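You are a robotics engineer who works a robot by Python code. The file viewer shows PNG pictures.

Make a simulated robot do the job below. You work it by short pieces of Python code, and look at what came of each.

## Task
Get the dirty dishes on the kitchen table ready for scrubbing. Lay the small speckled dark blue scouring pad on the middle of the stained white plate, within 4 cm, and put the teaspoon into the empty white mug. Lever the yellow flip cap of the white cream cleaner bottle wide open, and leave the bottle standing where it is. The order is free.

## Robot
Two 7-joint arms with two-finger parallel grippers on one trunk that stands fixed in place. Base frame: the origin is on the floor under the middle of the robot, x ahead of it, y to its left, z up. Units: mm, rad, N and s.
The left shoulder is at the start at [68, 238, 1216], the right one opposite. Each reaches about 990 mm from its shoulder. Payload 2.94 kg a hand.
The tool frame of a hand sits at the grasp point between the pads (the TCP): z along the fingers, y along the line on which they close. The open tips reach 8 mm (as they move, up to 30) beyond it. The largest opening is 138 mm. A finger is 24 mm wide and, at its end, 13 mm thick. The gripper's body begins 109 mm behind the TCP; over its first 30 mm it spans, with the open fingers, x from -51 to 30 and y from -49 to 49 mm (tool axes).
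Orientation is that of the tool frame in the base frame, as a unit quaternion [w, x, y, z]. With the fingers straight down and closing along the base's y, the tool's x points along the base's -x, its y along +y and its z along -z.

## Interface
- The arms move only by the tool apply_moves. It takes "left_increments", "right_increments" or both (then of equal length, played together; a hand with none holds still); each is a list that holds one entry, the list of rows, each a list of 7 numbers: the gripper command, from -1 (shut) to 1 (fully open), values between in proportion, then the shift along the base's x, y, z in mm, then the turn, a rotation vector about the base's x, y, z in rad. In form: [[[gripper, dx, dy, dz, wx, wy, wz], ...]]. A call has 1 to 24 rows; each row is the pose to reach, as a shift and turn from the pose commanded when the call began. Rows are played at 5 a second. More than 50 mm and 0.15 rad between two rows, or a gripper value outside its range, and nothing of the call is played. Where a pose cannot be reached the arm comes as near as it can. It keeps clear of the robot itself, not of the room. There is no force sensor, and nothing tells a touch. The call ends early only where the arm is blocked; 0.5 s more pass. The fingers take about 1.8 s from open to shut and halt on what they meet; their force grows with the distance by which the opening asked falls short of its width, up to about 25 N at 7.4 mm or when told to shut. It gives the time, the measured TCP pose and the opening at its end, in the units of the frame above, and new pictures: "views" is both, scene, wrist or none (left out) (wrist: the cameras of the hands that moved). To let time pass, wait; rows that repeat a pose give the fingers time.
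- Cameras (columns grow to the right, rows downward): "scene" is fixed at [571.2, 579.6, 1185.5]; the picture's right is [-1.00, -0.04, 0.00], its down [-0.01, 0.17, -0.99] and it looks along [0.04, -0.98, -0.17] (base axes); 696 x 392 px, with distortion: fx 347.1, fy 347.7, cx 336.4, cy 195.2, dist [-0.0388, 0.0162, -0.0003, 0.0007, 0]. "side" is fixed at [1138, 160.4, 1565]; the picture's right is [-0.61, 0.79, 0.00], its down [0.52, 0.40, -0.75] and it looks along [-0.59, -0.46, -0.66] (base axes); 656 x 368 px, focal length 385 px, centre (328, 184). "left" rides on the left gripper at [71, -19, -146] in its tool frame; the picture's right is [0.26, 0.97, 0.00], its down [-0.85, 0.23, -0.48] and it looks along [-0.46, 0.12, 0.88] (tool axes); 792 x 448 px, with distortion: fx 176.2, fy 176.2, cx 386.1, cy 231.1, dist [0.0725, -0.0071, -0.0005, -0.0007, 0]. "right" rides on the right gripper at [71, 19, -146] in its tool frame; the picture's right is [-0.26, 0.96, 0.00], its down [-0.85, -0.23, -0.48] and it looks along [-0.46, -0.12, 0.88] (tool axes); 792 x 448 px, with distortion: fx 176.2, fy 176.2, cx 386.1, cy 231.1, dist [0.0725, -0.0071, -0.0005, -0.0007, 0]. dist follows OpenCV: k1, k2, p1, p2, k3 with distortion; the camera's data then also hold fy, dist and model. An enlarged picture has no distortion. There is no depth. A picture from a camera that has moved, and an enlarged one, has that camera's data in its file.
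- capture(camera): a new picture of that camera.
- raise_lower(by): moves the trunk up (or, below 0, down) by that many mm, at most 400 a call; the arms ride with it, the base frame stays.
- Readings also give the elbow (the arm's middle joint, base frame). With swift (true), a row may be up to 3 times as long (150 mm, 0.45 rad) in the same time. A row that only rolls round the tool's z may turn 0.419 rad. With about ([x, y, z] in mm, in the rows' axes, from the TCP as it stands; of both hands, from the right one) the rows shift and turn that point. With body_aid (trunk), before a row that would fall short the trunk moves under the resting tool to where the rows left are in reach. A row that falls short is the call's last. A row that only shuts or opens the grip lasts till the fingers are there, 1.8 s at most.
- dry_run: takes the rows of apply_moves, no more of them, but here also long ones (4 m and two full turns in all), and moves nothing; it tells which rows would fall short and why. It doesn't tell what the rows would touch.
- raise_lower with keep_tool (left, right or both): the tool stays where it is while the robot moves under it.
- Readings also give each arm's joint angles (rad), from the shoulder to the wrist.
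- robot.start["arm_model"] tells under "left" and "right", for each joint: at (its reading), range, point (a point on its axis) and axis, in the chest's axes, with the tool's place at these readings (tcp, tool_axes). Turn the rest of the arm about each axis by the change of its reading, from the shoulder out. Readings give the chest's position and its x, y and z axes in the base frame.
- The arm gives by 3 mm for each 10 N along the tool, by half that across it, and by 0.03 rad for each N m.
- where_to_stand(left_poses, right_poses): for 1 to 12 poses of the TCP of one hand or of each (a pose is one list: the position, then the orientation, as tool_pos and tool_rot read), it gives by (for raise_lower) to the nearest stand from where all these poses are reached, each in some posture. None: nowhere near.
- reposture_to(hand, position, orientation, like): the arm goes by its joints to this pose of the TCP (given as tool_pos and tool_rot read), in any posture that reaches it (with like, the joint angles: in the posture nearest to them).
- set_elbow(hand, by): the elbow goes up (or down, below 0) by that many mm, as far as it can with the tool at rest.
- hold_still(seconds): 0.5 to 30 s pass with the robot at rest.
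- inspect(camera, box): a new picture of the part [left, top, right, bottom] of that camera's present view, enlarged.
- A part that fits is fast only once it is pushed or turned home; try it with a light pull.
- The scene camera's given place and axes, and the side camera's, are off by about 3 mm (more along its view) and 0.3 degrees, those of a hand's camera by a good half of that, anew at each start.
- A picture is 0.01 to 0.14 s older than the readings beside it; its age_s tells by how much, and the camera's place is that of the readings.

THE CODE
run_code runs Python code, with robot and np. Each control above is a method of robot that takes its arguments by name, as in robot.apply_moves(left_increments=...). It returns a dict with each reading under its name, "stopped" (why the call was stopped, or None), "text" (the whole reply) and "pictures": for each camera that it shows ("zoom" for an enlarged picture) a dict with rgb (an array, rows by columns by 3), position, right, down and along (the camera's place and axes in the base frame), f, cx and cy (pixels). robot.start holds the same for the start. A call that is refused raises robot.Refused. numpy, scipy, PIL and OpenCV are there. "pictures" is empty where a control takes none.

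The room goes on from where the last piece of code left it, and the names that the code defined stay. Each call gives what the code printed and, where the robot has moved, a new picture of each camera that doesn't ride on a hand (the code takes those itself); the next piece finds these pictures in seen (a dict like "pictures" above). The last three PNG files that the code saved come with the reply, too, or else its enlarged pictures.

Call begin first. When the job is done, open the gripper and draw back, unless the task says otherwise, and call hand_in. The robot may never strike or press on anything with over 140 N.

Request:
begin()

```text
The code runs in /workdir/runs/start0.
time: 0.0
left_tool_pos: [582.1, -86.7, 1346.7]
left_tool_rot: [0.0, 0.0, 1.0, 0.0]
left_finger_gap: 137.9
left_joint angles: [2.344, 0.309, -1.271, 0.707, 2.079, -2.011, 1.049]
left_elbow: [347.8, 131.3, 1444.2]
right_tool_pos: [318.7, -399.5, 1200.0]
right_tool_rot: [0.0, 0.0, 1.0, 0.0]
right_finger_gap: 138.1
right_joint angles: [0.161, 1.834, 0.546, 1.95, -1.052, 2.011, -2.532]
right_elbow: [87.2, -605.2, 1294.9]
trunk travel left (down, up): [-355.0, 379.0]
chest position: [29.9, -0.8, 1182.5]
chest axes: [[0.9966, -0.0004, -0.0825], [0.0004, 1.0, 0.0005], [0.0825, -0.0006, 0.9966]]
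at 0 s; pictures: scene, side
```

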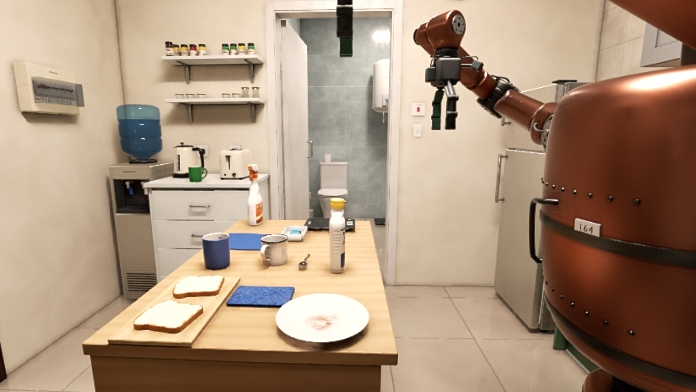

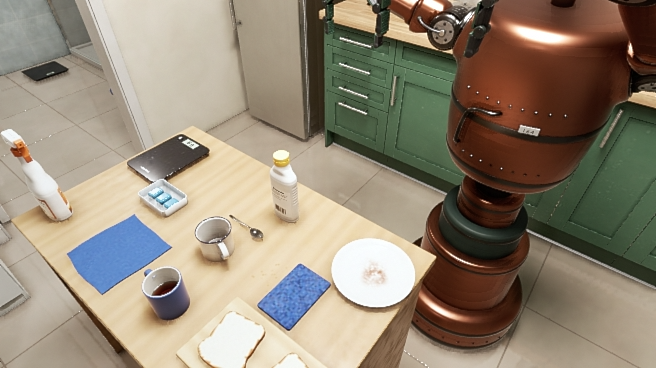

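```python
import pickle, json
from PIL import Image
print(robot.start.keys())
print(robot.start['arm_model'])
for k,v in robot.start['pictures'].items():
    print(k,{a:b for a,b in v.items() if a!='rgb'})
def save(p,name):
    Image.fromarray(p['rgb']).save(name)
r=robot.inspect(camera='side',box=[170,130,330,270]); save(r['pictures']['zoom'],'a.png'); print({a:b for a,b in r['pictures']['zoom'].items() if a!='rgb'}, r['pictures']['zoom']['rgb'].shape)
r=robot.inspect(camera='scene',box=[240,180,380,290]); save(r['pictures']['zoom'],'b.png')
r=robot.inspect(camera='side',box=[240,220,440,350]); save(r['pictures']['zoom'],'c.png')
```

```text
dict_keys(['stopped', 'text', 'time', 'left_tool_pos', 'left_tool_rot', 'left_finger_gap', 'left_joint angles', 'left_elbow', 'right_tool_pos', 'right_tool_rot', 'right_finger_gap', 'right_joint angles', 'right_elbow', 'trunk travel left (down, up)', 'chest position', 'chest axes', 'pictures', 'arm_model'])
{'left': {'at': [2.3445, 0.30962, -1.2713, 0.70756, 2.07851, -2.0101, 1.04964], 'range': [[-1.15192, 2.96706], [-0.40143, 2.56563], [-2.56563, 2.56563], [0.03491, 2.51327], [-2.86234, 2.86234], [-2.00713, 2.00713], [-3.00197, 3.00197]], 'point': [[19.6, 175.6, 0.0], [35.2, 238.5, 35.4], [115.5, 216.4, 110.7], [296.6, 133.8, 284.2], [361.9, 66.5, 350.8], [515.7, -85.3, 464.0], [520.2, -85.4, 409.2]], 'axis': [[0.0001, -0.9555, -0.295], [-0.699, -0.211, 0.6832], [-0.715, 0.197, -0.6707], [0.67, -0.0809, -0.738], [-0.4136, 0.7848, -0.4615], [-0.8645, -0.4976, -0.0714], [-0.0827, 0.0006, 0.9966]], 'slides': [False, False, False, False, False, False, False], 'tcp': [537.0, -85.5, 207.9], 'tool_axes': [[-0.9966, 0.0003, -0.0827], [0.0004, 1.0, -0.0006], [0.0827, -0.0006, -0.9966]]}, 'right': {'at': [0.16092, 1.83364, 0.54542, 1.95006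, -1.05261, 2.00992, -2.53177], 'range': [[-1.15192, 2.96706], [-0.40143, 2.56563], [-2.56563, 2.56563], [0.03491, 2.51327], [-2.86234, 2.86234], [-2.00713, 2.00713], [-3.00197, 3.00197]], 'point': [[19.6, -174.3, 0.2], [23.1, -248.2, 0.5], [23.7, -356.6, 29.8], [49.4, -604.1, 118.0], [136.4, -573.1, 186.6], [264.5, -397.6, 297.3], [269.0, -397.6, 242.5]], 'axis': [[-0.0001, -0.9552, 0.296], [-0.987, -0.0474, -0.1534], [0.0058, -0.9654, 0.2609], [-0.6492, 0.1948, 0.7352], [0.7044, 0.5187, 0.4846], [-0.5708, 0.8197, -0.0476], [0.0824, -0.0005, -0.9966]], 'slides': [False, False, False, False, False, False, False], 'tcp': [285.7, -397.7, 41.2], 'tool_axes': [[-0.9966, -0.0001, -0.0824], [-0.0001, 1.0, -0.0005], [0.0824, -0.0005, -0.9966]]}}
scene {'position': array([ 571.2,  579.6, 1185.5]), 'right': array([-0.9992, -0.0402,  0.    ]), 'down': array([-0.0069,  0.1718, -0.9851]), 'along': array([ 0.0396, -0.9843, -0.172 ]), 'f': 347.1, 'cx': 336.4, 'cy': 195.2, 'fy': 347.7, 'dist': array([-0.0388,  0.0162, -0.0003,  0.0007,  0.    ]), 'model': 'radial', 'age_s': 0.117}
right {'position': array([ 247. , -381.3, 1343.5]), 'right': array([0.2613, 0.9653, 0.0022]), 'down': array([ 0.8488, -0.2308,  0.4757]), 'along': array([ 0.4596, -0.1224, -0.8796]), 'f': 176.2, 'cx': 386.1, 'cy': 231.1, 'fy': 176.2, 'dist': array([ 0.0725, -0.0071, -0.0005, -0.0007,  0.    ]), 'model': 'radial', 'age_s': 0.038}
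left {'position': array([ 511.8, -107.4, 1492. ]), 'right': array([-2.622e-01,  9.651e-01, -3.000e-04]), 'down': array([0.8481, 0.2305, 0.477 ]), 'along': array([ 0.4603,  0.1248, -0.8789]), 'f': 176.2, 'cx': 386.1, 'cy': 231.1, 'fy': 176.2, 'dist': array([ 0.0725, -0.0071, -0.0005, -0.0007,  0.    ]), 'model': 'radial', 'age_s': 0.046}
side {'position': array([1138. ,  160.4, 1565. ]), 'right': array([-0.6141,  0.7893,  0.    ]), 'down': array([ 0.5192,  0.4039, -0.7532]), 'along': array([-0.5945, -0.4625, -0.6578]), 'f': 384.7, 'cx': 328.0, 'cy': 184.0, 'age_s': 0.114}
{'position': array([1138. ,  160.4, 1565. ]), 'right': array([-0.6141,  0.7893,  0.    ]), 'down': array([ 0.5192,  0.4039, -0.7532]), 'along': array([-0.5945, -0.4625, -0.6578]), 'f': 1011.3, 'cx': 533.0, 'cy': 141.9, 'age_s': 0.114} (368, 656, 3)
at 0 s; pictures: a.png, b.png, c.png
```

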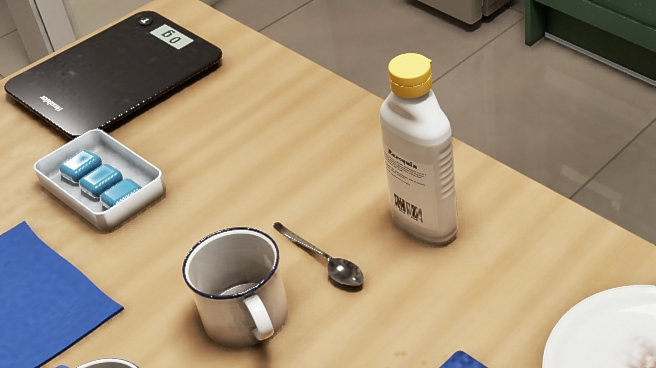

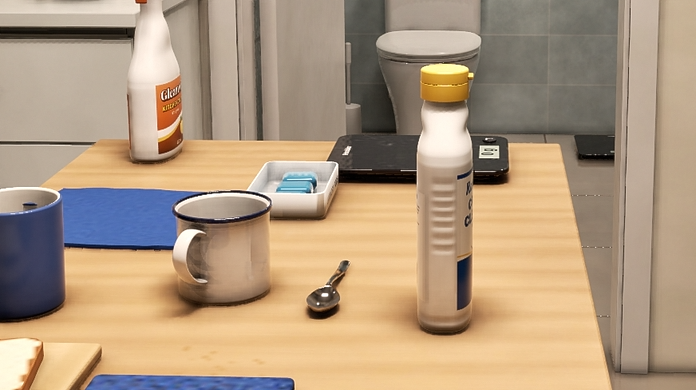

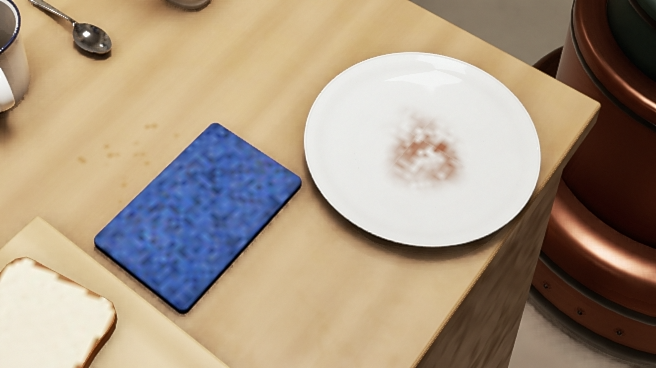

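```python
import cv2
from scipy.spatial.transform import Rotation as Rot
np.set_printoptions(precision=3,suppress=True,linewidth=160)
def cam(p): return {a:b for a,b in p.items() if a!='rgb'}
def ray(p,u,v):
    fx=p['f']; fy=p.get('fy',fx)
    K=np.array([[fx,0,p['cx']],[0,fy,p['cy']],[0,0,1.]])
    d=p.get('dist',None)
    if d is None: x,y=(u-p['cx'])/fx,(v-p['cy'])/fy
    else:
        x,y=cv2.undistortPointsIter(np.array([[[u,v]]],float),K,np.array(d,float),None,None,(3,100,1e-9))[0,0]
    w=p['along']+x*p['right']+y*p['down']
    return np.array(p['position'],float),w/np.linalg.norm(w)
def onz(p,u,v,z):
    o,d=ray(p,u,v); return o+d*(z-o[2])/d[2]
def tri(*obs):
    A=np.zeros((3,3));b=np.zeros(3);rs=[]
    for p,u,v in obs:
        o,d=ray(p,u,v);M=np.eye(3)-np.outer(d,d);A+=M;b+=M@o;rs.append((o,M))
    X=np.linalg.solve(A,b)
    return X,[round(float(np.linalg.norm(M@(X-o))),1) for o,M in rs]
def proj(p,X):
    X=np.atleast_2d(np.array(X,float))-p['position']
    c=np.stack([X@p['right'],X@p['down'],X@p['along']],1)
    fx=p['f']; fy=p.get('fy',fx)
    K=np.array([[fx,0,p['cx']],[0,fy,p['cy']],[0,0,1.]])
    d=np.array(p.get('dist',np.zeros(5)),float)
    return cv2.projectPoints(c,np.zeros(3),np.zeros(3),K,d)[0].reshape(-1,2)
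def zoom(camera,box,name=None):
    p=robot.inspect(camera=camera,box=[int(b) for b in box])['pictures']['zoom']
    if name: save(p,name)
    return p
S0=robot.start['pictures']
zs1=zoom('side',[255,140,315,185],'a.png')
zc1=zoom('scene',[305,190,370,225],'b.png')
print(cam(zs1),cam(zc1))
Image.fromarray(np.vstack([S0['left']['rgb'],S0['right']['rgb']])).save('c.png')
sc,sd=S0['scene'],S0['side']
print('table corner near', tri((sc,397,353),(sd,435,256)))
print('table corner far', tri((sc,370,220),(sd,193,126)))
print('cap top',tri((sc,337.5,200),(sd,281,154)))
print('plate',tri((sc,322,321),(sd,374,274)))
print('spoon bowl',tri((sc,303,266),(sd,257,234)))
print('spoon end',tri((sc,309,254),(sd,230.5,215.5)))
print('mug',tri((sc,274.5,238),(sd,213,230)))
print('pad corners',tri((sc,294,287),(sd,300,263)),tri((sc,239,286),(sd,257,305)),tri((sc,226,304),(sd,289,331)),tri((sc,290,305),(sd,331,284)))
```

```text
{'position': array([1138. ,  160.4, 1565. ]), 'right': array([-0.614,  0.789,  0.   ]), 'down': array([ 0.519,  0.404, -0.753]), 'along': array([-0.595, -0.463, -0.658]), 'f': 3146.4, 'cx': 679.6, 'cy': 359.8, 'age_s': 0.114} {'position': array([ 571.2,  579.6, 1185.5]), 'right': array([-0.999, -0.04 ,  0.   ]), 'down': array([-0.007,  0.172, -0.985]), 'along': array([ 0.04 , -0.984, -0.172]), 'f': 3716.0, 'cx': 336.1, 'cy': 62.9, 'age_s': 0.117}
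table corner near (array([483.436,  -3.907, 785.458]), [2.1, 2.1])
table corner far (array([ 482.541, -981.398,  793.454]), [5.7, 5.7])
cap top (array([ 608.131, -397.696,  999.854]), [1.2, 1.2])
plate (array([630.826, -93.685, 795.303]), [2.6, 2.6])
spoon bowl (array([ 713.533, -408.464,  793.866]), [2.3, 2.3])
spoon end (array([ 708.971, -518.543,  792.201]), [3.2, 3.2])
mug (array([ 808.355, -450.361,  866.408]), [3.8, 3.8])
pad corners (array([ 716.346, -254.639,  796.705]), [2.5, 2.5]) (array([ 861.905, -255.74 ,  795.387]), [3.0, 3.0]) (array([ 862.636, -158.653,  794.21 ]), [3.7, 3.7]) (array([ 712.862, -160.718,  793.262]), [5.3, 5.3])
at 0 s; pictures: a.png, b.png, c.png
```

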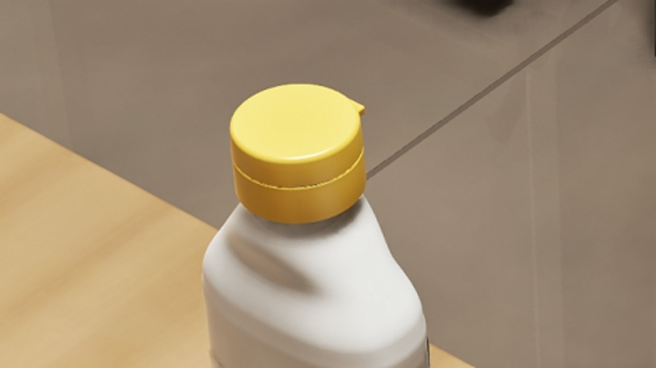

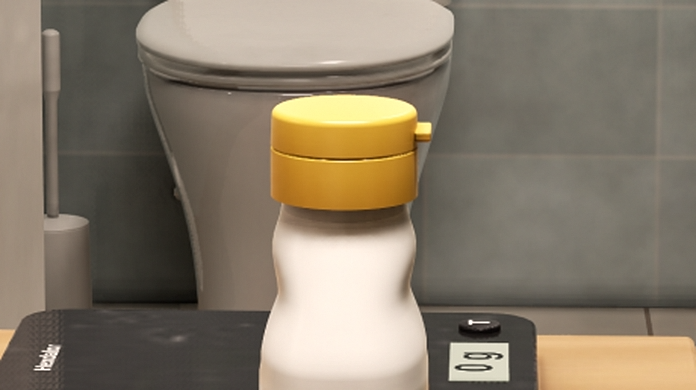

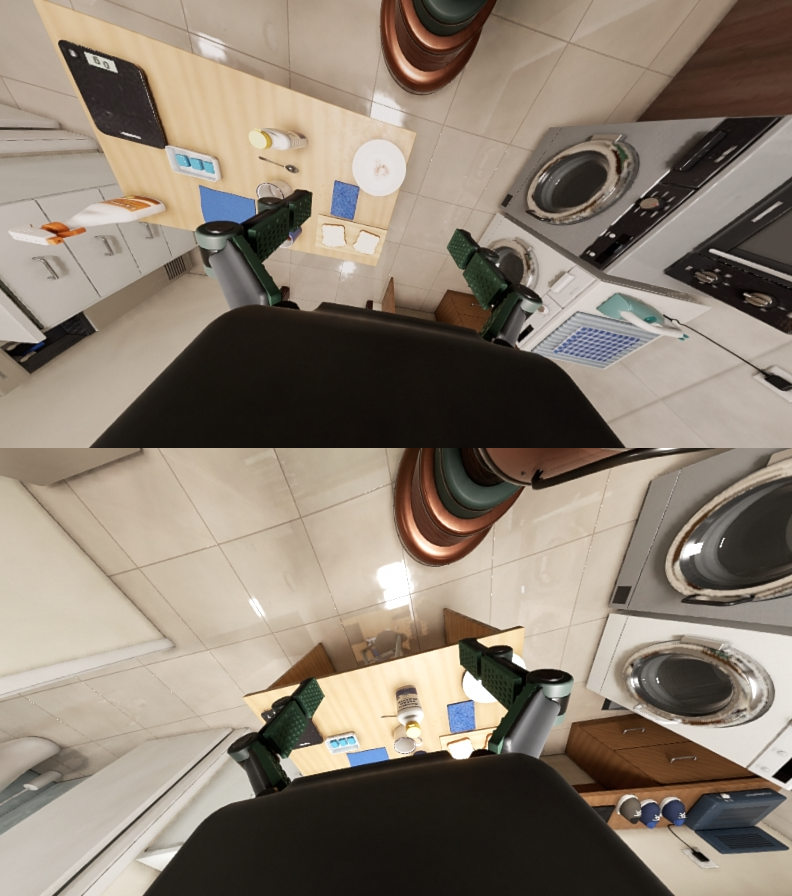

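```python
def q2R(q): return Rot.from_quat([q[1],q[2],q[3],q[0]])
def R2q(R):
    q=R.as_quat(); return [float(q[3]),float(q[0]),float(q[1]),float(q[2])]
def frame(z,y):
    z=np.array(z,float);z/=np.linalg.norm(z);y=np.array(y,float);y-=z*(y@z);y/=np.linalg.norm(y)
    return Rot.from_matrix(np.stack([np.cross(y,z),y,z],1))
def pose(p,R): return [float(a) for a in p]+R2q(R)
DOWN=frame([0,0,-1],[0,1,0])
def Rz(d): return Rot.from_euler('z',d,degrees=True)
def Ry(d): return Rot.from_euler('y',d,degrees=True)
def Rx(d): return Rot.from_euler('x',d,degrees=True)
for name,ps in dict(pad=[pose([788,-207,808],DOWN),pose([788,-207,900],DOWN),pose([630,-94,830],DOWN)],
                    spoon=[pose([710,-480,818],Rz(90)*DOWN)],spoon2=[pose([710,-480,818],Rz(-90)*DOWN)],
                    mug=[pose([808,-450,950],DOWN)]).items():
    print(name,robot.where_to_stand(right_poses=ps)['text'])
    print(name,'L',robot.where_to_stand(left_poses=ps)['text'])
```

```text
pad by: None
pad L by: None
spoon by: -300.0
spoon L by: None
spoon2 by: -300.0
spoon2 L by: None
mug by: None
mug L by: None
at 0 s; pictures: scene, side
```

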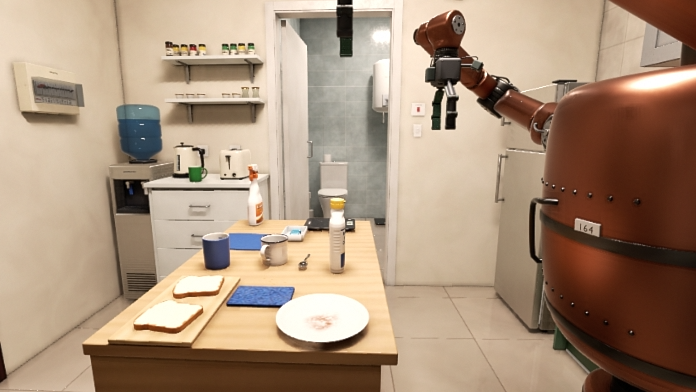

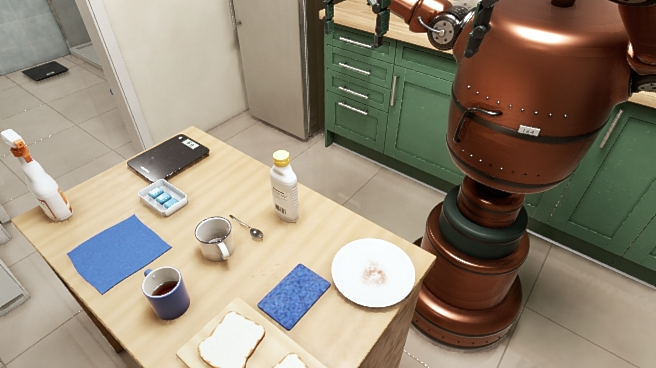

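```python
from scipy.optimize import least_squares
AM=robot.start['arm_model']
ST={k:v for k,v in robot.start.items() if k not in('pictures','arm_model')}
def fk(h,q,chest=None,full=False):
    m=AM[h]
    cp,ca=chest if chest is not None else (np.array(ST['chest position']),np.array(ST['chest axes']))
    R=np.eye(3);t=np.zeros(3);pts=[]
    for i in range(7):
        a=np.array(m['axis'][i]);a=a/np.linalg.norm(a);p=np.array(m['point'][i])
        pts.append(R@p+t)
        Ri=Rot.from_rotvec(a*(q[i]-m['at'][i])).as_matrix()
        t=R@(p-Ri@p)+t;R=R@Ri
    P=R@np.array(m['tcp'])+t; T=R@np.array(m['tool_axes']).T
    C=np.array(ca).T
    if full: return C@P+cp,C@T,[C@x+cp for x in pts]
    return C@P+cp,C@T
for h in('left','right'):
    P,T,pts=fk(h,ST[h+'_joint angles'],full=True);print(P,T,np.array(pts))
def ik(h,p,R,q0=None,chest=None,n=12,seed=0,margin=0.05):
    rg=np.array(AM[h]['range']);lo=rg[:,0]+margin;hi=rg[:,1]-margin
    rs=np.random.RandomState(seed);out=[]
    Rm=R.as_matrix();mid=(lo+hi)/2;half=(hi-lo)/2
    for k in range(n):
        s=np.clip(q0,lo+1e-3,hi-1e-3) if (q0 is not None and k==0) else mid+half*rs.uniform(-.8,.8,7)
        def f(q):
            P,T=fk(h,q,chest)
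            return np.r_[P-p,200*Rot.from_matrix(T@Rm.T).as_rotvec(),0.5*((q-mid)/half)**3]
        r=least_squares(f,s,bounds=(lo,hi),max_nfev=60)
        e=np.linalg.norm(f(r.x)[:6]);out.append((e,r.x))
    out.sort(key=lambda a:a[0]);return out
for t in(10,15,20,30,40):
    R=Ry(-t)*DOWN
    print(t,'pad',robot.where_to_stand(right_poses=[pose([770,-207,808],R),pose([760,-207,880],R),pose([615,-94,830],R)])['text'],
      'mug',robot.where_to_stand(right_poses=[pose([808,-450,950],R)])['text'],
      'spoon',robot.where_to_stand(right_poses=[pose([710,-480,818],R)])['text'])
```

```text
[ 582.011  -86.711 1344.973] [[-1.     0.002 -0.001]
 [ 0.002  1.     0.   ]
 [ 0.001  0.    -1.   ]] [[  49.504  174.792 1180.971]
 [  68.003  237.667 1214.987]
 [ 154.268  215.435 1283.333]
 [ 349.098  132.534 1441.117]
 [ 419.683   65.174 1502.03 ]
 [ 582.309  -86.759 1601.96 ]
 [ 582.188  -86.806 1546.975]]
[ 317.568 -398.653 1200.061] [[-1.    -0.    -0.001]
 [-0.     1.    -0.   ]
 [ 0.001 -0.    -1.   ]] [[  49.38  -175.108 1180.995]
 [  52.865 -249.009 1180.969]
 [  55.834 -357.417 1210.104]
 [  88.605 -604.946 1295.866]
 [ 180.937 -573.994 1357.123]
 [ 317.706 -398.577 1457.039]
 [ 317.641 -398.572 1402.055]]
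10 pad by: -300.0 mug by: None spoon by: -300.0
15 pad by: -300.0 mug by: -200.0 spoon by: -200.0
20 pad by: -300.0 mug by: -200.0 spoon by: -100.0
30 pad by: -100.0 mug by: -200.0 spoon by: -100.0
40 pad by: 0.0 mug by: -200.0 spoon by: 0.0
at 0 s; pictures: scene, side
```

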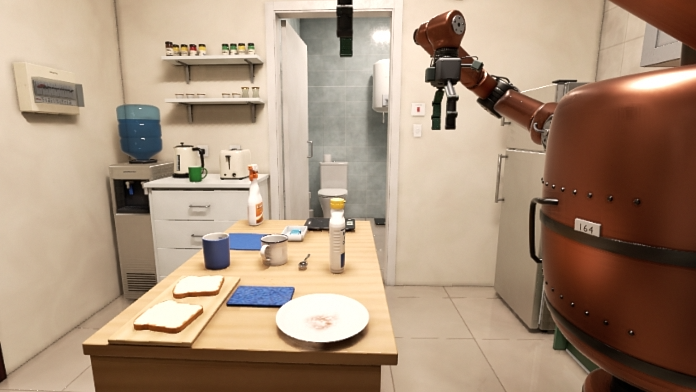

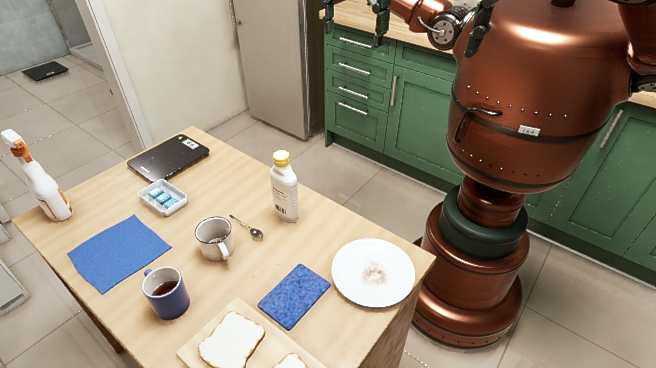

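```python
CMD={h:(np.array(ST[h+'_tool_pos'],float),q2R(ST[h+'_tool_rot'])) for h in('left','right')}
G={'left':1.0,'right':1.0}
def upd(r):
    for k,v in r.items():
        if k not in('pictures','text'): ST[k]=v
def meas(h): return np.array(ST[h+'_tool_pos'],float),q2R(ST[h+'_tool_rot'])
def sync(h=None):
    for a in([h] if h else['left','right']): CMD[a]=meas(a)
def show(h):
    p,R=meas(h);c,Rc=CMD[h]
    print(h,'p',p,'err',p-c,'rot err',(R*Rc.inv()).as_rotvec(),'z',R.apply([0,0,1]),'y',R.apply([0,1,0]),'gap',ST[h+'_finger_gap'],'q',ST[h+'_joint angles'],'elbow',ST[h+'_elbow'])
def gp(mm): return float(np.clip(mm/138*2-1,-1,1))
def interp(p0,R0,p1,R1,step,rstep):
    dp=np.array(p1,float)-p0;w=(R1*R0.inv()).as_rotvec()
    n=int(max(1,np.ceil(np.linalg.norm(dp)/step),np.ceil(np.linalg.norm(w)/rstep)))
    return [(p0+dp*i/n,Rot.from_rotvec(w*i/n)*R0) for i in range(1,n+1)]
def rows_of(h,path,g):
    p0,R0=CMD[h]
    return [[float(g[i] if hasattr(g,'__len__') else g)]+[float(a) for a in p-p0]+[float(a) for a in (R*R0.inv()).as_rotvec()] for i,(p,R) in enumerate(path)]
def play(h,path,g=None,**kw):
    if g is None:g=G[h]
    r=None
    for i in range(0,len(path),24):
        seg=path[i:i+24];gs=g[i:i+24] if hasattr(g,'__len__') else g
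        r=robot.apply_moves(**{h+'_increments':[rows_of(h,seg,gs)]},**kw);upd(r)
        G[h]=gs[-1] if hasattr(gs,'__len__') else gs
        if r['stopped']:
            print('STOPPED',r['stopped']);print(r['text']);sync(h);raise RuntimeError('stopped')
        CMD[h]=seg[-1]
        if np.linalg.norm(meas(h)[0]-seg[-1][0])>8: 
            print(r['text']);raise RuntimeError('short')
    return r
def go(h,p=None,R=None,g=None,step=35,rstep=0.11,quiet=False,**kw):
    p0,R0=CMD[h]
    r=play(h,interp(p0,R0,p0 if p is None else p,R0 if R is None else R,step,rstep),g,**kw)
    if not quiet: show(h)
    return r
def dry(h,wps,g=None):
    path=[];p0,R0=CMD[h]
    for p,R in wps:
        path.append((np.array(p,float),R))
    r=robot.dry_run(**{h+'_increments':[rows_of(h,path,G[h] if g is None else g)]});print(r['text']);return r
def grip(h,g,n=1):
    r=play(h,[CMD[h]]*n,g);print(h,'gap',ST[h+'_finger_gap']);return r
def cap(c,name=None):
    p=robot.capture(camera=c)['pictures'][c]
    if name: save(p,name)
    return p
dry('left',[([480,280,1330],DOWN)])
dry('right',[([380,-400,1330],Ry(-15)*DOWN)])
```

```text
every row is in reach
every row is in reach
at 0 s; pictures: scene, side
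```

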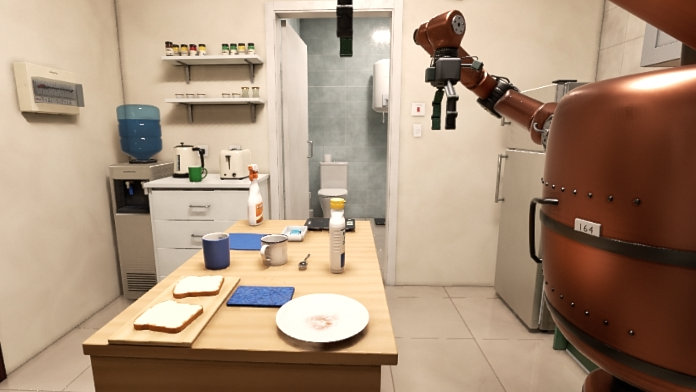

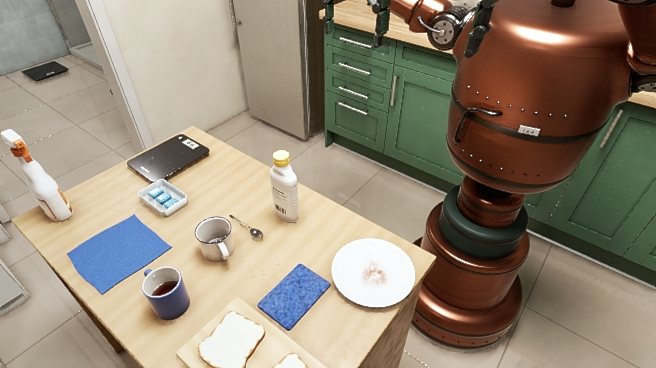

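```python
go('left',[400,300,1330],Ry(-25)*DOWN)
go('right',[430,-400,1380],Ry(-30)*DOWN)
r=robot.raise_lower(by=-300);upd(r);print(r['text']);sync()
for h in('left','right'):
    P,T,pts=fk(h,ST[h+'_joint angles'],full=True);print(P,np.array(pts))
```

```text
left p [ 404.5  301.2 1330.8] err [4.5 1.2 0.8] rot err [ 0.001 -0.001 -0.004] z [ 0.424 -0.001 -0.906] y [0.004 1.    0.001] gap 137.9 q [2.37, 1.719, -1.215, 2.25, 2.173, -1.794, 1.138] elbow [135.1, 568.5, 1387.8]
right p [ 428.2 -400.6 1380.2] err [-1.8 -0.6  0.2] rot err [0.001 0.006 0.002] z [ 0.495  0.002 -0.869] y [-0.002  1.     0.001] gap 138.1 q [0.244, 2.121, 0.593, 1.583, -1.084, 1.723, -2.773] elbow [70.9, -559.1, 1395.5]
time: 10.4
left_tool_pos: [399.9, 301.4, 1029.6]
left_tool_rot: [0.215, 0.002, 0.977, 0.0]
left_finger_gap: 137.9
left_joint angles: [2.829, 1.847, -0.972, 2.365, 2.503, -2.011, 1.377]
left_elbow: [236.0, 582.5, 1051.7]
right_tool_pos: [488.3, -398.6, 1042.2]
right_tool_rot: [0.205, -0.001, 0.979, 0.0]
right_finger_gap: 138.1
right_joint angles: [0.972, 1.967, 0.389, 1.717, -1.162, 2.012, -2.615]
right_elbow: [223.2, -587.9, 1034.9]
trunk travel left (down, up): [-55.0, 679.0]
chest position: [143.2, 0.7, 885.9]
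chest axes: [[0.9181, 0.0, -0.3964], [0.0, 1.0, 0.0], [0.3964, 0.0, 0.9181]]
the right hand was carried 60.0 mm aside
[ 400.07   303.044 1031.246] [[ 161.195  176.3    878.131]
 [ 183.459  237.573  912.814]
 [ 198.302  344.08   945.104]
 [ 236.126  583.17  1050.592]
 [ 238.826  499.222 1129.171]
 [ 291.634  303.056 1264.238]
 [ 314.769  303.011 1214.356]]
[ 488.621 -398.068 1044.113] [[ 161.274 -173.6    878.314]
 [ 181.481 -244.76   879.554]
 [ 188.644 -349.73   918.789]
 [ 223.23  -584.426 1034.625]
 [ 287.839 -561.708 1127.07 ]
 [ 385.089 -397.912 1279.317]
 [ 407.21  -397.922 1228.977]]
at 10 s; pictures: scene, side
```

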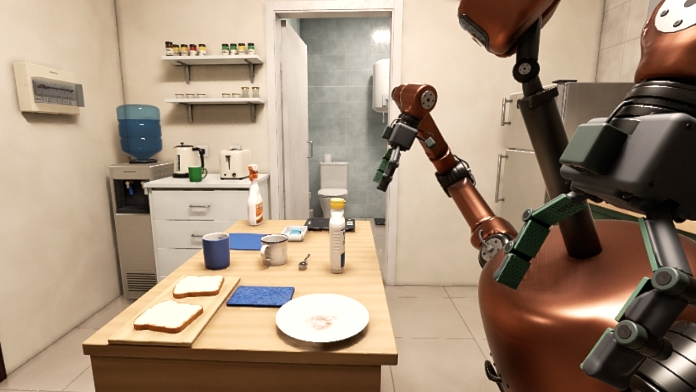

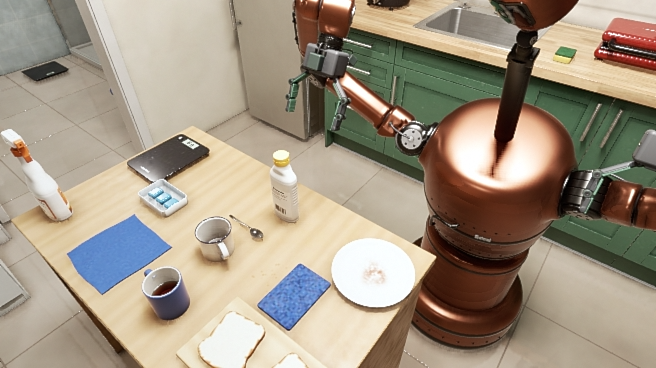

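```python
r1=cap('right','a.png');print(cam(r1))
def zoomat(c,p,X,half=66,name=None):
    u,v=proj(p,X)[0];H,W=p['rgb'].shape[:2]
    hw=half;hh=half*H/W
    u=np.clip(u,hw,W-hw);v=np.clip(v,hh,H-hh)
    return zoom(c,[u-hw,v-hh,u+hw,v+hh],name)
print(proj(r1,[608,-398,1000]))
```

```text
{'position': array([ 366.2, -381.3, 1144.7]), 'right': array([0.238, 0.966, 0.103]), 'down': array([ 0.587, -0.227,  0.777]), 'along': array([ 0.774, -0.124, -0.621]), 'f': 176.2, 'cx': 386.1, 'cy': 231.1, 'fy': 176.2, 'dist': array([ 0.072, -0.007, -0.001, -0.001,  0.   ]), 'model': 'radial', 'age_s': 0.029}
[[402.81  252.154]]
at 10 s; pictures: a.png
```

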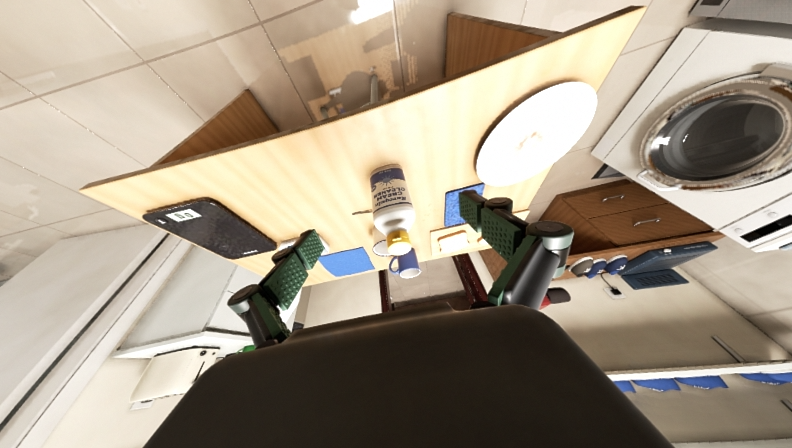

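```python
z1=zoomat('right',r1,[608,-398,950],66,'a.png');print(cam(z1))
dry('right',[([500,-400,1110],Ry(-25)*DOWN),([640,-420,1100],Ry(-10)*DOWN)])
go('right',[510,-400,1110],Ry(-25)*DOWN)
go('right',[660,-420,1090],Ry(-10)*DOWN)
r2=cap('right','b.png')
z2=zoomat('right',r2,[608,-398,990],66,'c.png');print(cam(z2))
```

```text
{'position': array([ 366.2, -381.3, 1144.7]), 'right': array([0.238, 0.966, 0.103]), 'down': array([ 0.587, -0.227,  0.777]), 'along': array([ 0.774, -0.124, -0.621]), 'f': 1054.5, 'cx': 326.4, 'cy': 244.8, 'age_s': 0.029}
right hand would fall short: row 2 (row 2: joint 6, 7 at its end (1 is at the shoulder); short by 30.0 mm and 0.052 rad; another posture of the arm reaches the last pose; with body_aid the robot looks for a place from which the rows are in reach)
right p [ 511.7 -399.2 1109.5] err [ 1.7  0.8 -0.5] rot err [-0.002  0.009 -0.002] z [ 0.414 -0.002 -0.91 ] y [ 0.002  1.    -0.002] gap 138.1 q [0.798, 2.232, 0.382, 1.473, -1.016, 1.887, -2.806] elbow [190.2, -543.7, 1109.4]
time: 13.4
left_tool_pos: [400.4, 301.4, 1029.3]
left_tool_rot: [0.215, 0.002, 0.977, 0.0]
left_finger_gap: 137.9
left_joint angles: [2.833, 1.843, -0.969, 2.36, 2.505, -2.016, 1.379]
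left_elbow: [238.6, 583.0, 1049.6]
right_tool_pos: [627.5, -417.8, 1092.9]
right_tool_rot: [0.118, 0.004, 0.993, 0.001]
right_finger_gap: 138.1
right_joint angles: [-0.133, 2.37, 1.126, 0.958, -1.166, 1.998, -3.011]
right_elbow: [309.3, -490.3, 1118.4]
right hand out of reach, approached as far as the arm can: row 4 (row 4: joint 6, 7 at its end (1 is at the shoulder); short by 5.0 mm and 0.017 rad)
right joints allow a turn about the tool's z of: [6.109, 0.0]
trunk travel left (down, up): [-55.0, 679.0]
chest position: [144.7, -0.7, 882.9]
chest axes: [[0.917, -0.0001, -0.3988], [0.0001, 1.0, -0.0001], [0.3988, 0.0, 0.917]]
Traceback (most recent call last):
  File "code8", line 4, in <module>
    go('right',[660,-420,1090],Ry(-10)*DOWN)
    ~~^^^^^^^^^^^^^^^^^^^^^^^^^^^^^^^^^^^^^^
  File "code5", line 35, in go
    r=play(h,interp(p0,R0,p0 if p is None else p,R0 if R is None else R,step,rstep),g,**kw)
  File "code5", line 31, in play
    print(r['text']);raise RuntimeError('short')
                     ^^^^^^^^^^^^^^^^^^^^^^^^^^^
RuntimeError: short
at 13 s; pictures: scene, side, a.png
```

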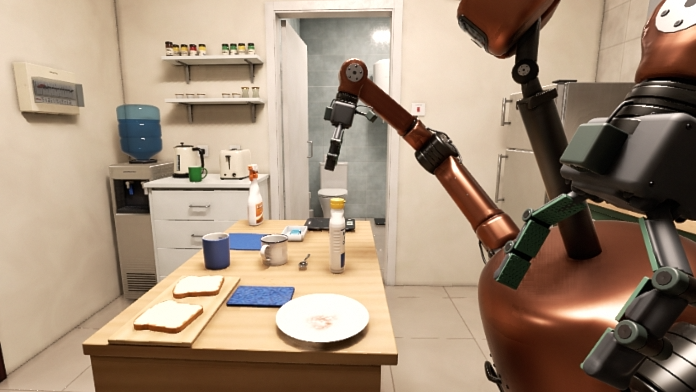

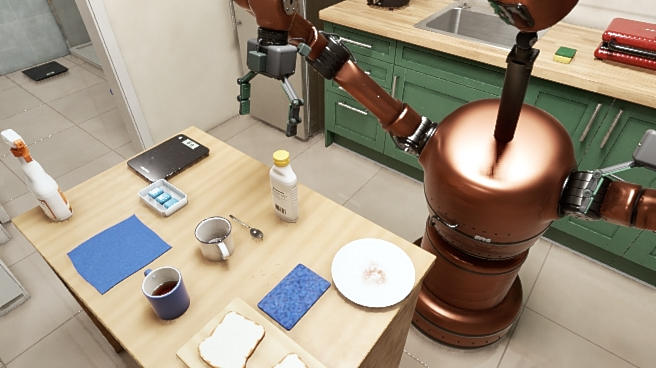

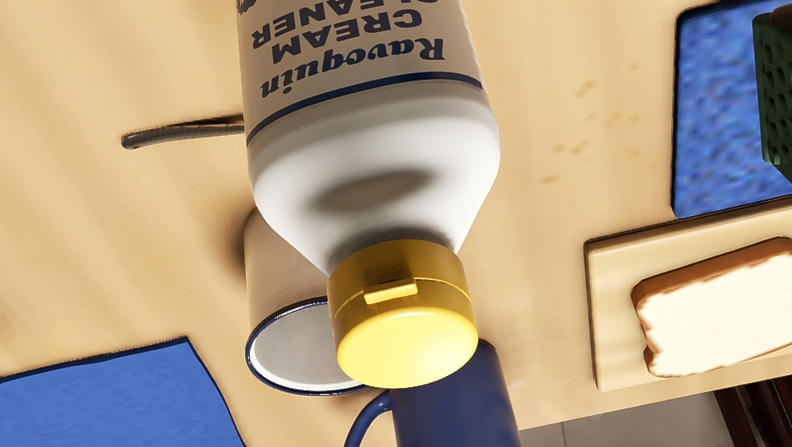

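```python
sync()
r2=cap('right','a.png')
z2=zoomat('right',r2,[608,-398,980],66,'b.png');print(cam(z2))
z2b=zoomat('right',r2,[745,-460,810],66,'c.png');print(cam(z2b))
```

```text
{'position': array([ 525.4, -397.6, 1215.7]), 'right': array([0.262, 0.963, 0.064]), 'down': array([ 0.712, -0.238,  0.661]), 'along': array([ 0.652, -0.128, -0.748]), 'f': 1070.9, 'cx': 372.6, 'cy': 671.9, 'age_s': 0.047}
{'position': array([ 525.4, -397.6, 1215.7]), 'right': array([0.262, 0.963, 0.064]), 'down': array([ 0.712, -0.238,  0.661]), 'along': array([ 0.652, -0.128, -0.748]), 'f': 1069.0, 'cx': 467.0, 'cy': 451.5, 'age_s': 0.047}
at 13 s; pictures: a.png, b.png, c.png
```

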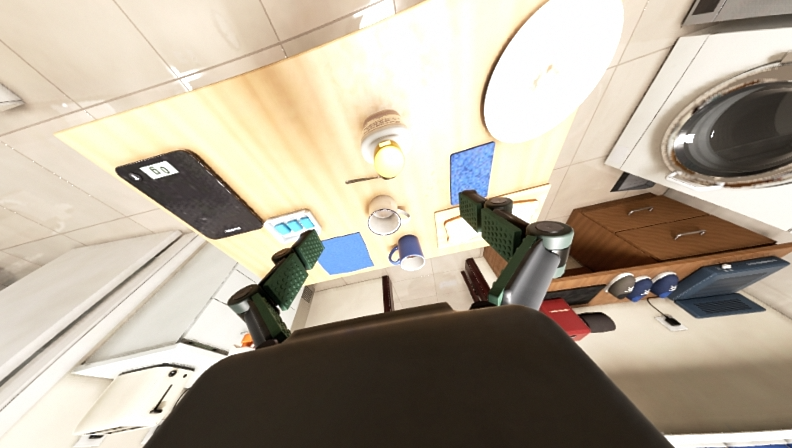

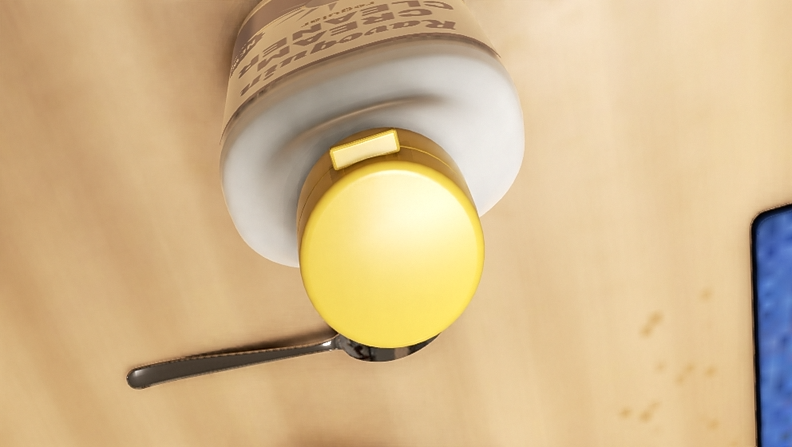

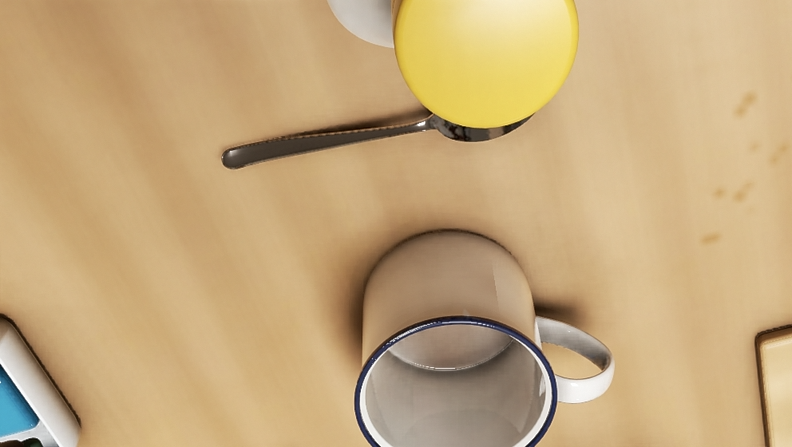

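```python
from PIL import ImageDraw
def crop(p,box,s=4,name=None,marks=None,grid=10):
    im=Image.fromarray(p['rgb']).crop(box).resize(((box[2]-box[0])*s,(box[3]-box[1])*s),Image.BICUBIC)
    d=ImageDraw.Draw(im)
    if grid:
        for x in range((box[0]//grid+1)*grid,box[2],grid):
            X=(x-box[0]+.5)*s;d.line([X,0,X,6],fill=(255,0,0))
            if x%(2*grid)==0:d.text((X-8,8),str(x),fill=(255,0,0))
        for y in range((box[1]//grid+1)*grid,box[3],grid):
            Y=(y-box[1]+.5)*s;d.line([0,Y,6,Y],fill=(255,0,0))
            if y%(2*grid)==0:d.text((8,Y-5),str(y),fill=(255,0,0))
    if marks is not None:
        for u,v in marks:
            X=(u-box[0]+.5)*s;Y=(v-box[1]+.5)*s;d.ellipse([X-1.5,Y-1.5,X+1.5,Y+1.5],fill=(255,0,0))
    if name: im.save(name)
    return im
crop(z1,(310,225,500,400),5,'a.png')
crop(z2,(280,110,500,360),4,'b.png')
```

```text
at 13 s; pictures: a.png, b.png
```

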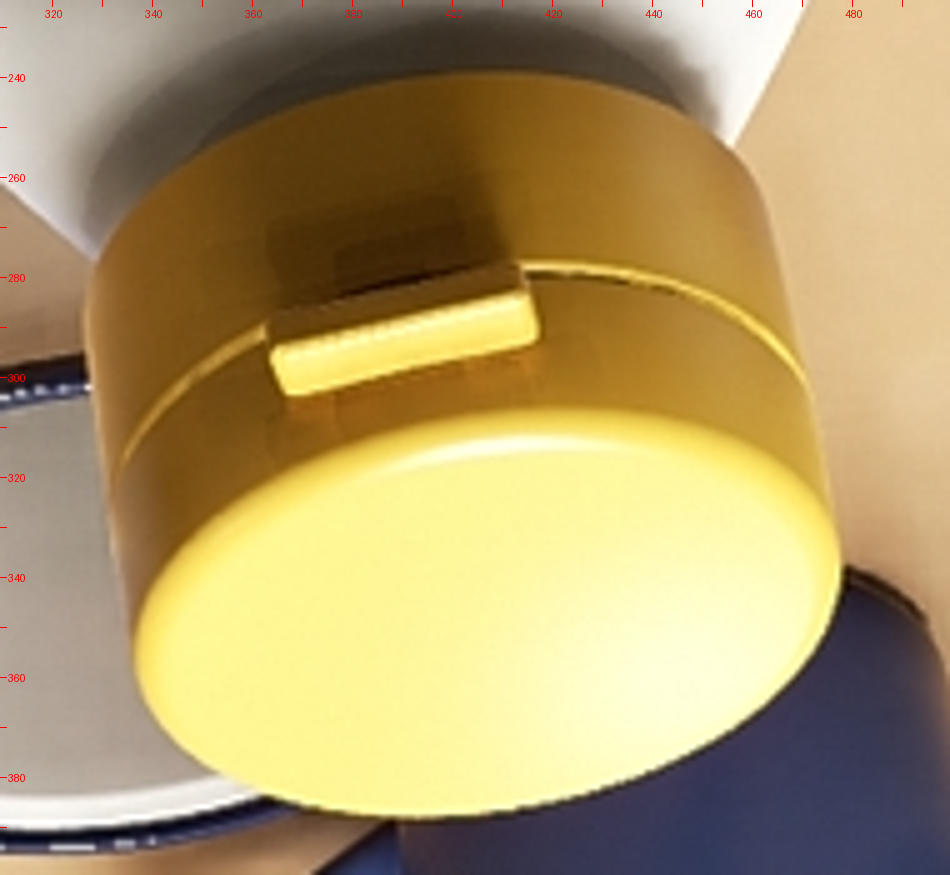

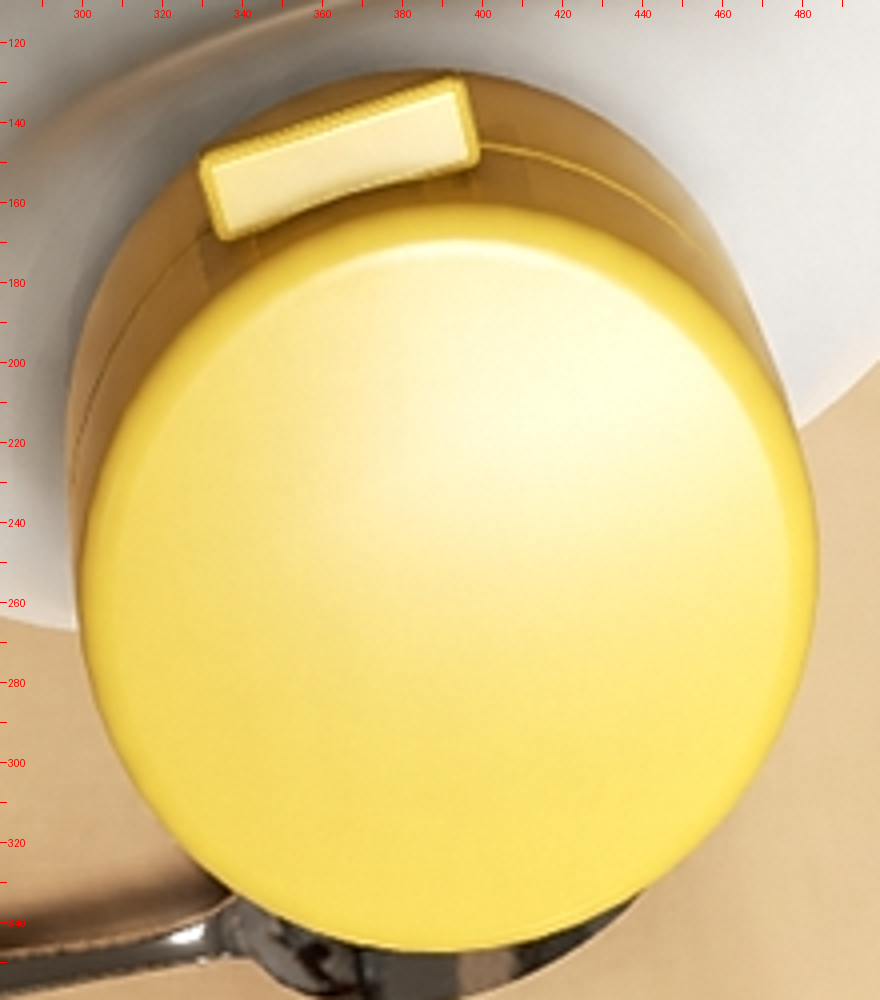

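```python
print('tab outer -y',tri((z1,363.5,294),(z2,330,149)))
print('tab outer +y',tri((z1,415,283),(z2,394,129.5)))
print('tab inner -y',tri((z1,367,304),(z2,335,169)))
print('tab inner +y',tri((z1,417,293),(z2,399,150)))
print('cap top',tri((z1,407,347),(z2,391.5,253)), tri((z1,407,347),(z2,391.5,253),(zs1,296,122),(zc1,344,111)))
for u,v in[(299,255),(484,250),(391,160),(391,347)]: print(onz(z2,u,v,998))
print('spoon end',tri((z1,122,141),(z2,127,379)),tri((z1,122,141),(z2,127,379),(sd,230,215.3),(sc,309,254)))
print('spoon neck',onz(z2b,432,122,795))
print('mug rim',[onz(z2b,u,v,868) for u,v in[(455,316),(355,400),(557,395)]])
print('pad corner',tri((z1,672,218),(r2,451,206)),tri((z1,678,10),(z2,752,213)))
print('table corners',tri((r1,81,187),(r2,55,133)))
```

```text
tab outer -y (array([ 588.434, -408.616,  985.214]), [0.4, 0.4])
tab outer +y (array([ 588.51 , -395.139,  985.384]), [0.1, 0.1])
tab inner -y (array([ 592.135, -408.633,  985.951]), [0.3, 0.3])
tab inner +y (array([ 592.3  , -395.244,  985.949]), [0.3, 0.3])
cap top (array([ 610.136, -401.808,  990.185]), [0.3, 0.3]) (array([ 607.227, -401.032,  996.245]), [3.6, 0.7, 2.6, 4.9])
[ 602.284 -419.397  998.   ]
[ 612.019 -383.167  998.   ]
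[ 590.116 -397.034  998.   ]
[ 626.572 -406.514  998.   ]
spoon end (array([ 710.231, -529.628,  776.349]), [0.1, 0.1]) (array([ 706.385, -526.663,  786.087]), [3.8, 0.2, 3.4, 5.5])
spoon neck [ 712.305 -435.411  795.   ]
mug rim [array([ 758.721, -442.788,  868.   ]), array([ 786.241, -493.527,  868.   ]), array([ 809.942, -412.747,  868.   ])]
pad corner (array([ 871.055, -260.998,  778.713]), [0.8, 0.8]) (array([ 717.128, -260.257,  775.754]), [0.4, 0.4])
table corners (array([  480.21 , -1008.854,   761.468]), [1.4, 1.4])
at 13 s; pictures: none, as the robot has not moved
```

```python
FAR=Rz(180)*DOWN   # camera on the far side
def segdist(a,b,c,d):
    t=np.linspace(0,1,25)[:,None];A=a+(b-a)*t;B=c+(d-c)*t
    return np.min(np.linalg.norm(A[:,None]-B[None],axis=2))
BOT=(np.array([609,-401,790.]),np.array([609,-401,985.]))
def armclear(h,q=None):
    P,T,pts=fk(h,ST[h+'_joint angles'] if q is None else q,full=True)
    return [round(segdist(pts[1],pts[3],*BOT)),round(segdist(pts[3],pts[5],*BOT)),round(segdist(pts[5],P-T[:,2]*100,*BOT))]
for nm,p,R in[('pad',[785,-210,805],Ry(-12)*FAR),('padup',[770,-210,930],Ry(-15)*FAR),('plate',[630,-94,830],Ry(-12)*FAR),
              ('spoon',[710,-500,810],frame([0,np.sin(.6),-np.cos(.6)],[-1,0,0])),('mug',[810,-450,930],Rz(20)*Ry(-30)*FAR)]:
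    print(nm,R.apply([1,0,0]))
    for e,q in ik('right',np.array(p,float),R,n=6)[:4]: print('  ',round(e,2),q,fk('right',q,full=True)[2][3],armclear('right',q))
p0,R0=CMD['right']
dry('right',[([630,-400,1100],Rz(-60)*Ry(-15)*DOWN),([650,-350,1100],Ry(-20)*Rz(-120)*DOWN),([700,-230,1080],Ry(-20)*FAR),([740,-200,950],Ry(-15)*FAR)])
```

```text
pad [ 0.978 -0.     0.208]
   0.0 [ 2.164  1.2   -1.413  1.753  1.723 -1.511 -2.109] [ 473.977 -456.79  1017.826] [150, 71, 234]
   0.0 [ 2.163  1.168 -1.463  1.348 -1.401  1.521  0.655] [ 481.809 -447.661 1015.39 ] [139, 70, 234]
   0.0 [ 2.12   1.195 -1.351  1.753  1.701 -1.543 -2.104] [ 476.924 -458.141 1007.992] [146, 66, 234]
   0.01 [ 2.365 -0.315  1.737  1.755  1.567  1.691 -0.945] [466.851  11.164 957.44 ] [401, 238, 234]
padup [ 0.966 -0.     0.259]
   0.0 [ 2.398  1.175 -1.517  1.26  -1.32   1.652  0.609] [ 459.694 -435.053 1075.63 ] [178, 147, 238]
   0.0 [ 2.361  1.204 -1.378  1.661  1.824 -1.666 -2.147] [ 455.624 -445.44  1069.641] [181, 144, 238]
   0.0 [ 2.574 -0.192  1.775  1.255 -1.671 -1.76   2.612] [ 455.509   -9.47  1041.097] [398, 286, 238]
   0.0 [ 2.37   1.205 -1.391  1.661  1.829 -1.659 -2.148] [ 454.616 -445.217 1071.502] [182, 145, 238]
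plate [ 0.978 -0.     0.208]
   0.0 [ 2.33   1.133 -1.456  1.797 -1.312  1.546  1.168] [ 475.452 -425.622 1060.285] [155, 144, 307]
   0.0 [ 2.307  1.162 -1.334  2.178  1.855 -1.549 -1.609] [ 470.125 -435.685 1057.487] [160, 145, 307]
   0.0 [ 2.307  1.162 -1.334  2.178  1.855 -1.549 -1.609] [ 470.123 -435.684 1057.49 ] [160, 145, 307]
   34.15 [-0.693  2.516  1.507  1.775 -1.231  1.348  1.028] [ 405.85  -458.445 1064.59 ] [226, 180, 269]
spoon [ 0.    -0.825 -0.565]
   0.0 [2.457 0.797 2.23  1.164 1.04  1.866 0.39 ] [ 500.352 -360.058 1076.853] [148, 99, 185]
   0.01 [-0.879  2.341  1.25   0.85   2.582 -1.717 -1.629] [ 377.514 -517.509 1016.13 ] [261, 195, 185]
   0.01 [-0.74   2.416  0.383  0.717 -0.013  1.702  1.046] [ 384.585 -508.376 1022.644] [252, 190, 185]
   0.01 [-0.739  2.417  0.379  0.718 -0.01   1.702  1.045] [ 384.645 -508.194 1022.897] [252, 190, 185]
mug [0.814 0.296 0.5  ]
   0.0 [ 2.449  0.344  1.723  1.104 -1.413 -1.718  1.929] [ 525.523 -199.395 1068.928] [234, 136, 167]
   0.0 [ 2.06   1.549 -1.236  1.106 -1.299  1.458 -0.267] [ 377.699 -546.484 1008.373] [274, 164, 167]
   0.0 [-0.373  2.373  0.684  0.983 -0.688  1.205 -0.472] [ 347.293 -500.98  1081.912] [296, 176, 167]
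   0.01 [-0.388  2.367  0.714  0.979 -0.707  1.212 -0.466] [ 347.859 -502.231 1079.757] [296, 176, 167]
right hand would fall short: row 3, 4 (row 3: joint 2 at its end (1 is at the shoulder); short by 38.0 mm and 0.297 rad; another posture of the arm reaches the last pose; with body_aid the robot looks for a place from which the rows are in reach)
at 13 s; pictures: scene, side
```

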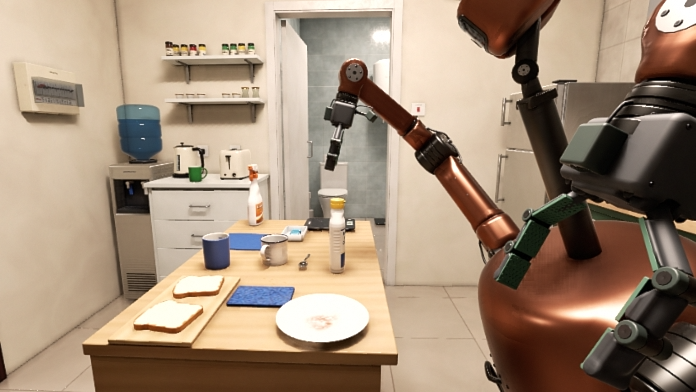

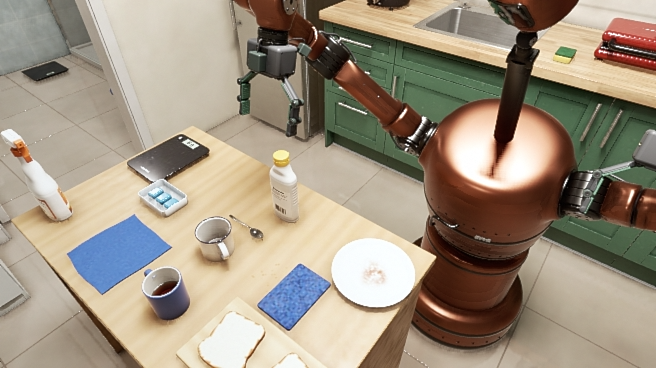

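```python
VIEWS=[]
def snap(h,X=None,half=66,name=None,full=None):
    r=robot.capture(camera=h);p=r['pictures'][h]
    if full: save(p,full)
    out=p
    if X is not None:
        out=zoomat(h,p,X,half,name)
    out['tcp']=meas(h);out['hand']=h;VIEWS.append(out)
    return out
wps=[([600,-480,1100],Rz(-45)*Ry(-0)*DOWN)]
wps=[([620,-470,1090],Ry(-20)*Rz(-60)*DOWN),([650,-500,1070],Ry(-20)*Rz(-120)*DOWN),([690,-520,1040],Ry(-20)*FAR),([700,-520,1000],Rx(10)*Ry(-10)*Rz(-45)*FAR),([705,-540,950],Rx(25)*Rz(-90)*FAR),([710,-550,890],Rx(35)*Rz(-90)*FAR),([710,-495,812],Rx(35)*Rz(-90)*FAR)]
print((Rx(35)*Rz(-90)*FAR).as_matrix())
dry('right',wps)
```

```text
[[ 0.    -1.    -0.   ]
 [-0.819 -0.     0.574]
 [-0.574 -0.    -0.819]]
right hand would fall short: row 4, 5, 6, 7 (row 4: joint 7 at its end (1 is at the shoulder); short by 20.0 mm and 2.583 rad; another posture of the arm reaches the last pose; with body_aid the robot looks for a place from which the rows are in reach)
at 13 s; pictures: scene, side
```

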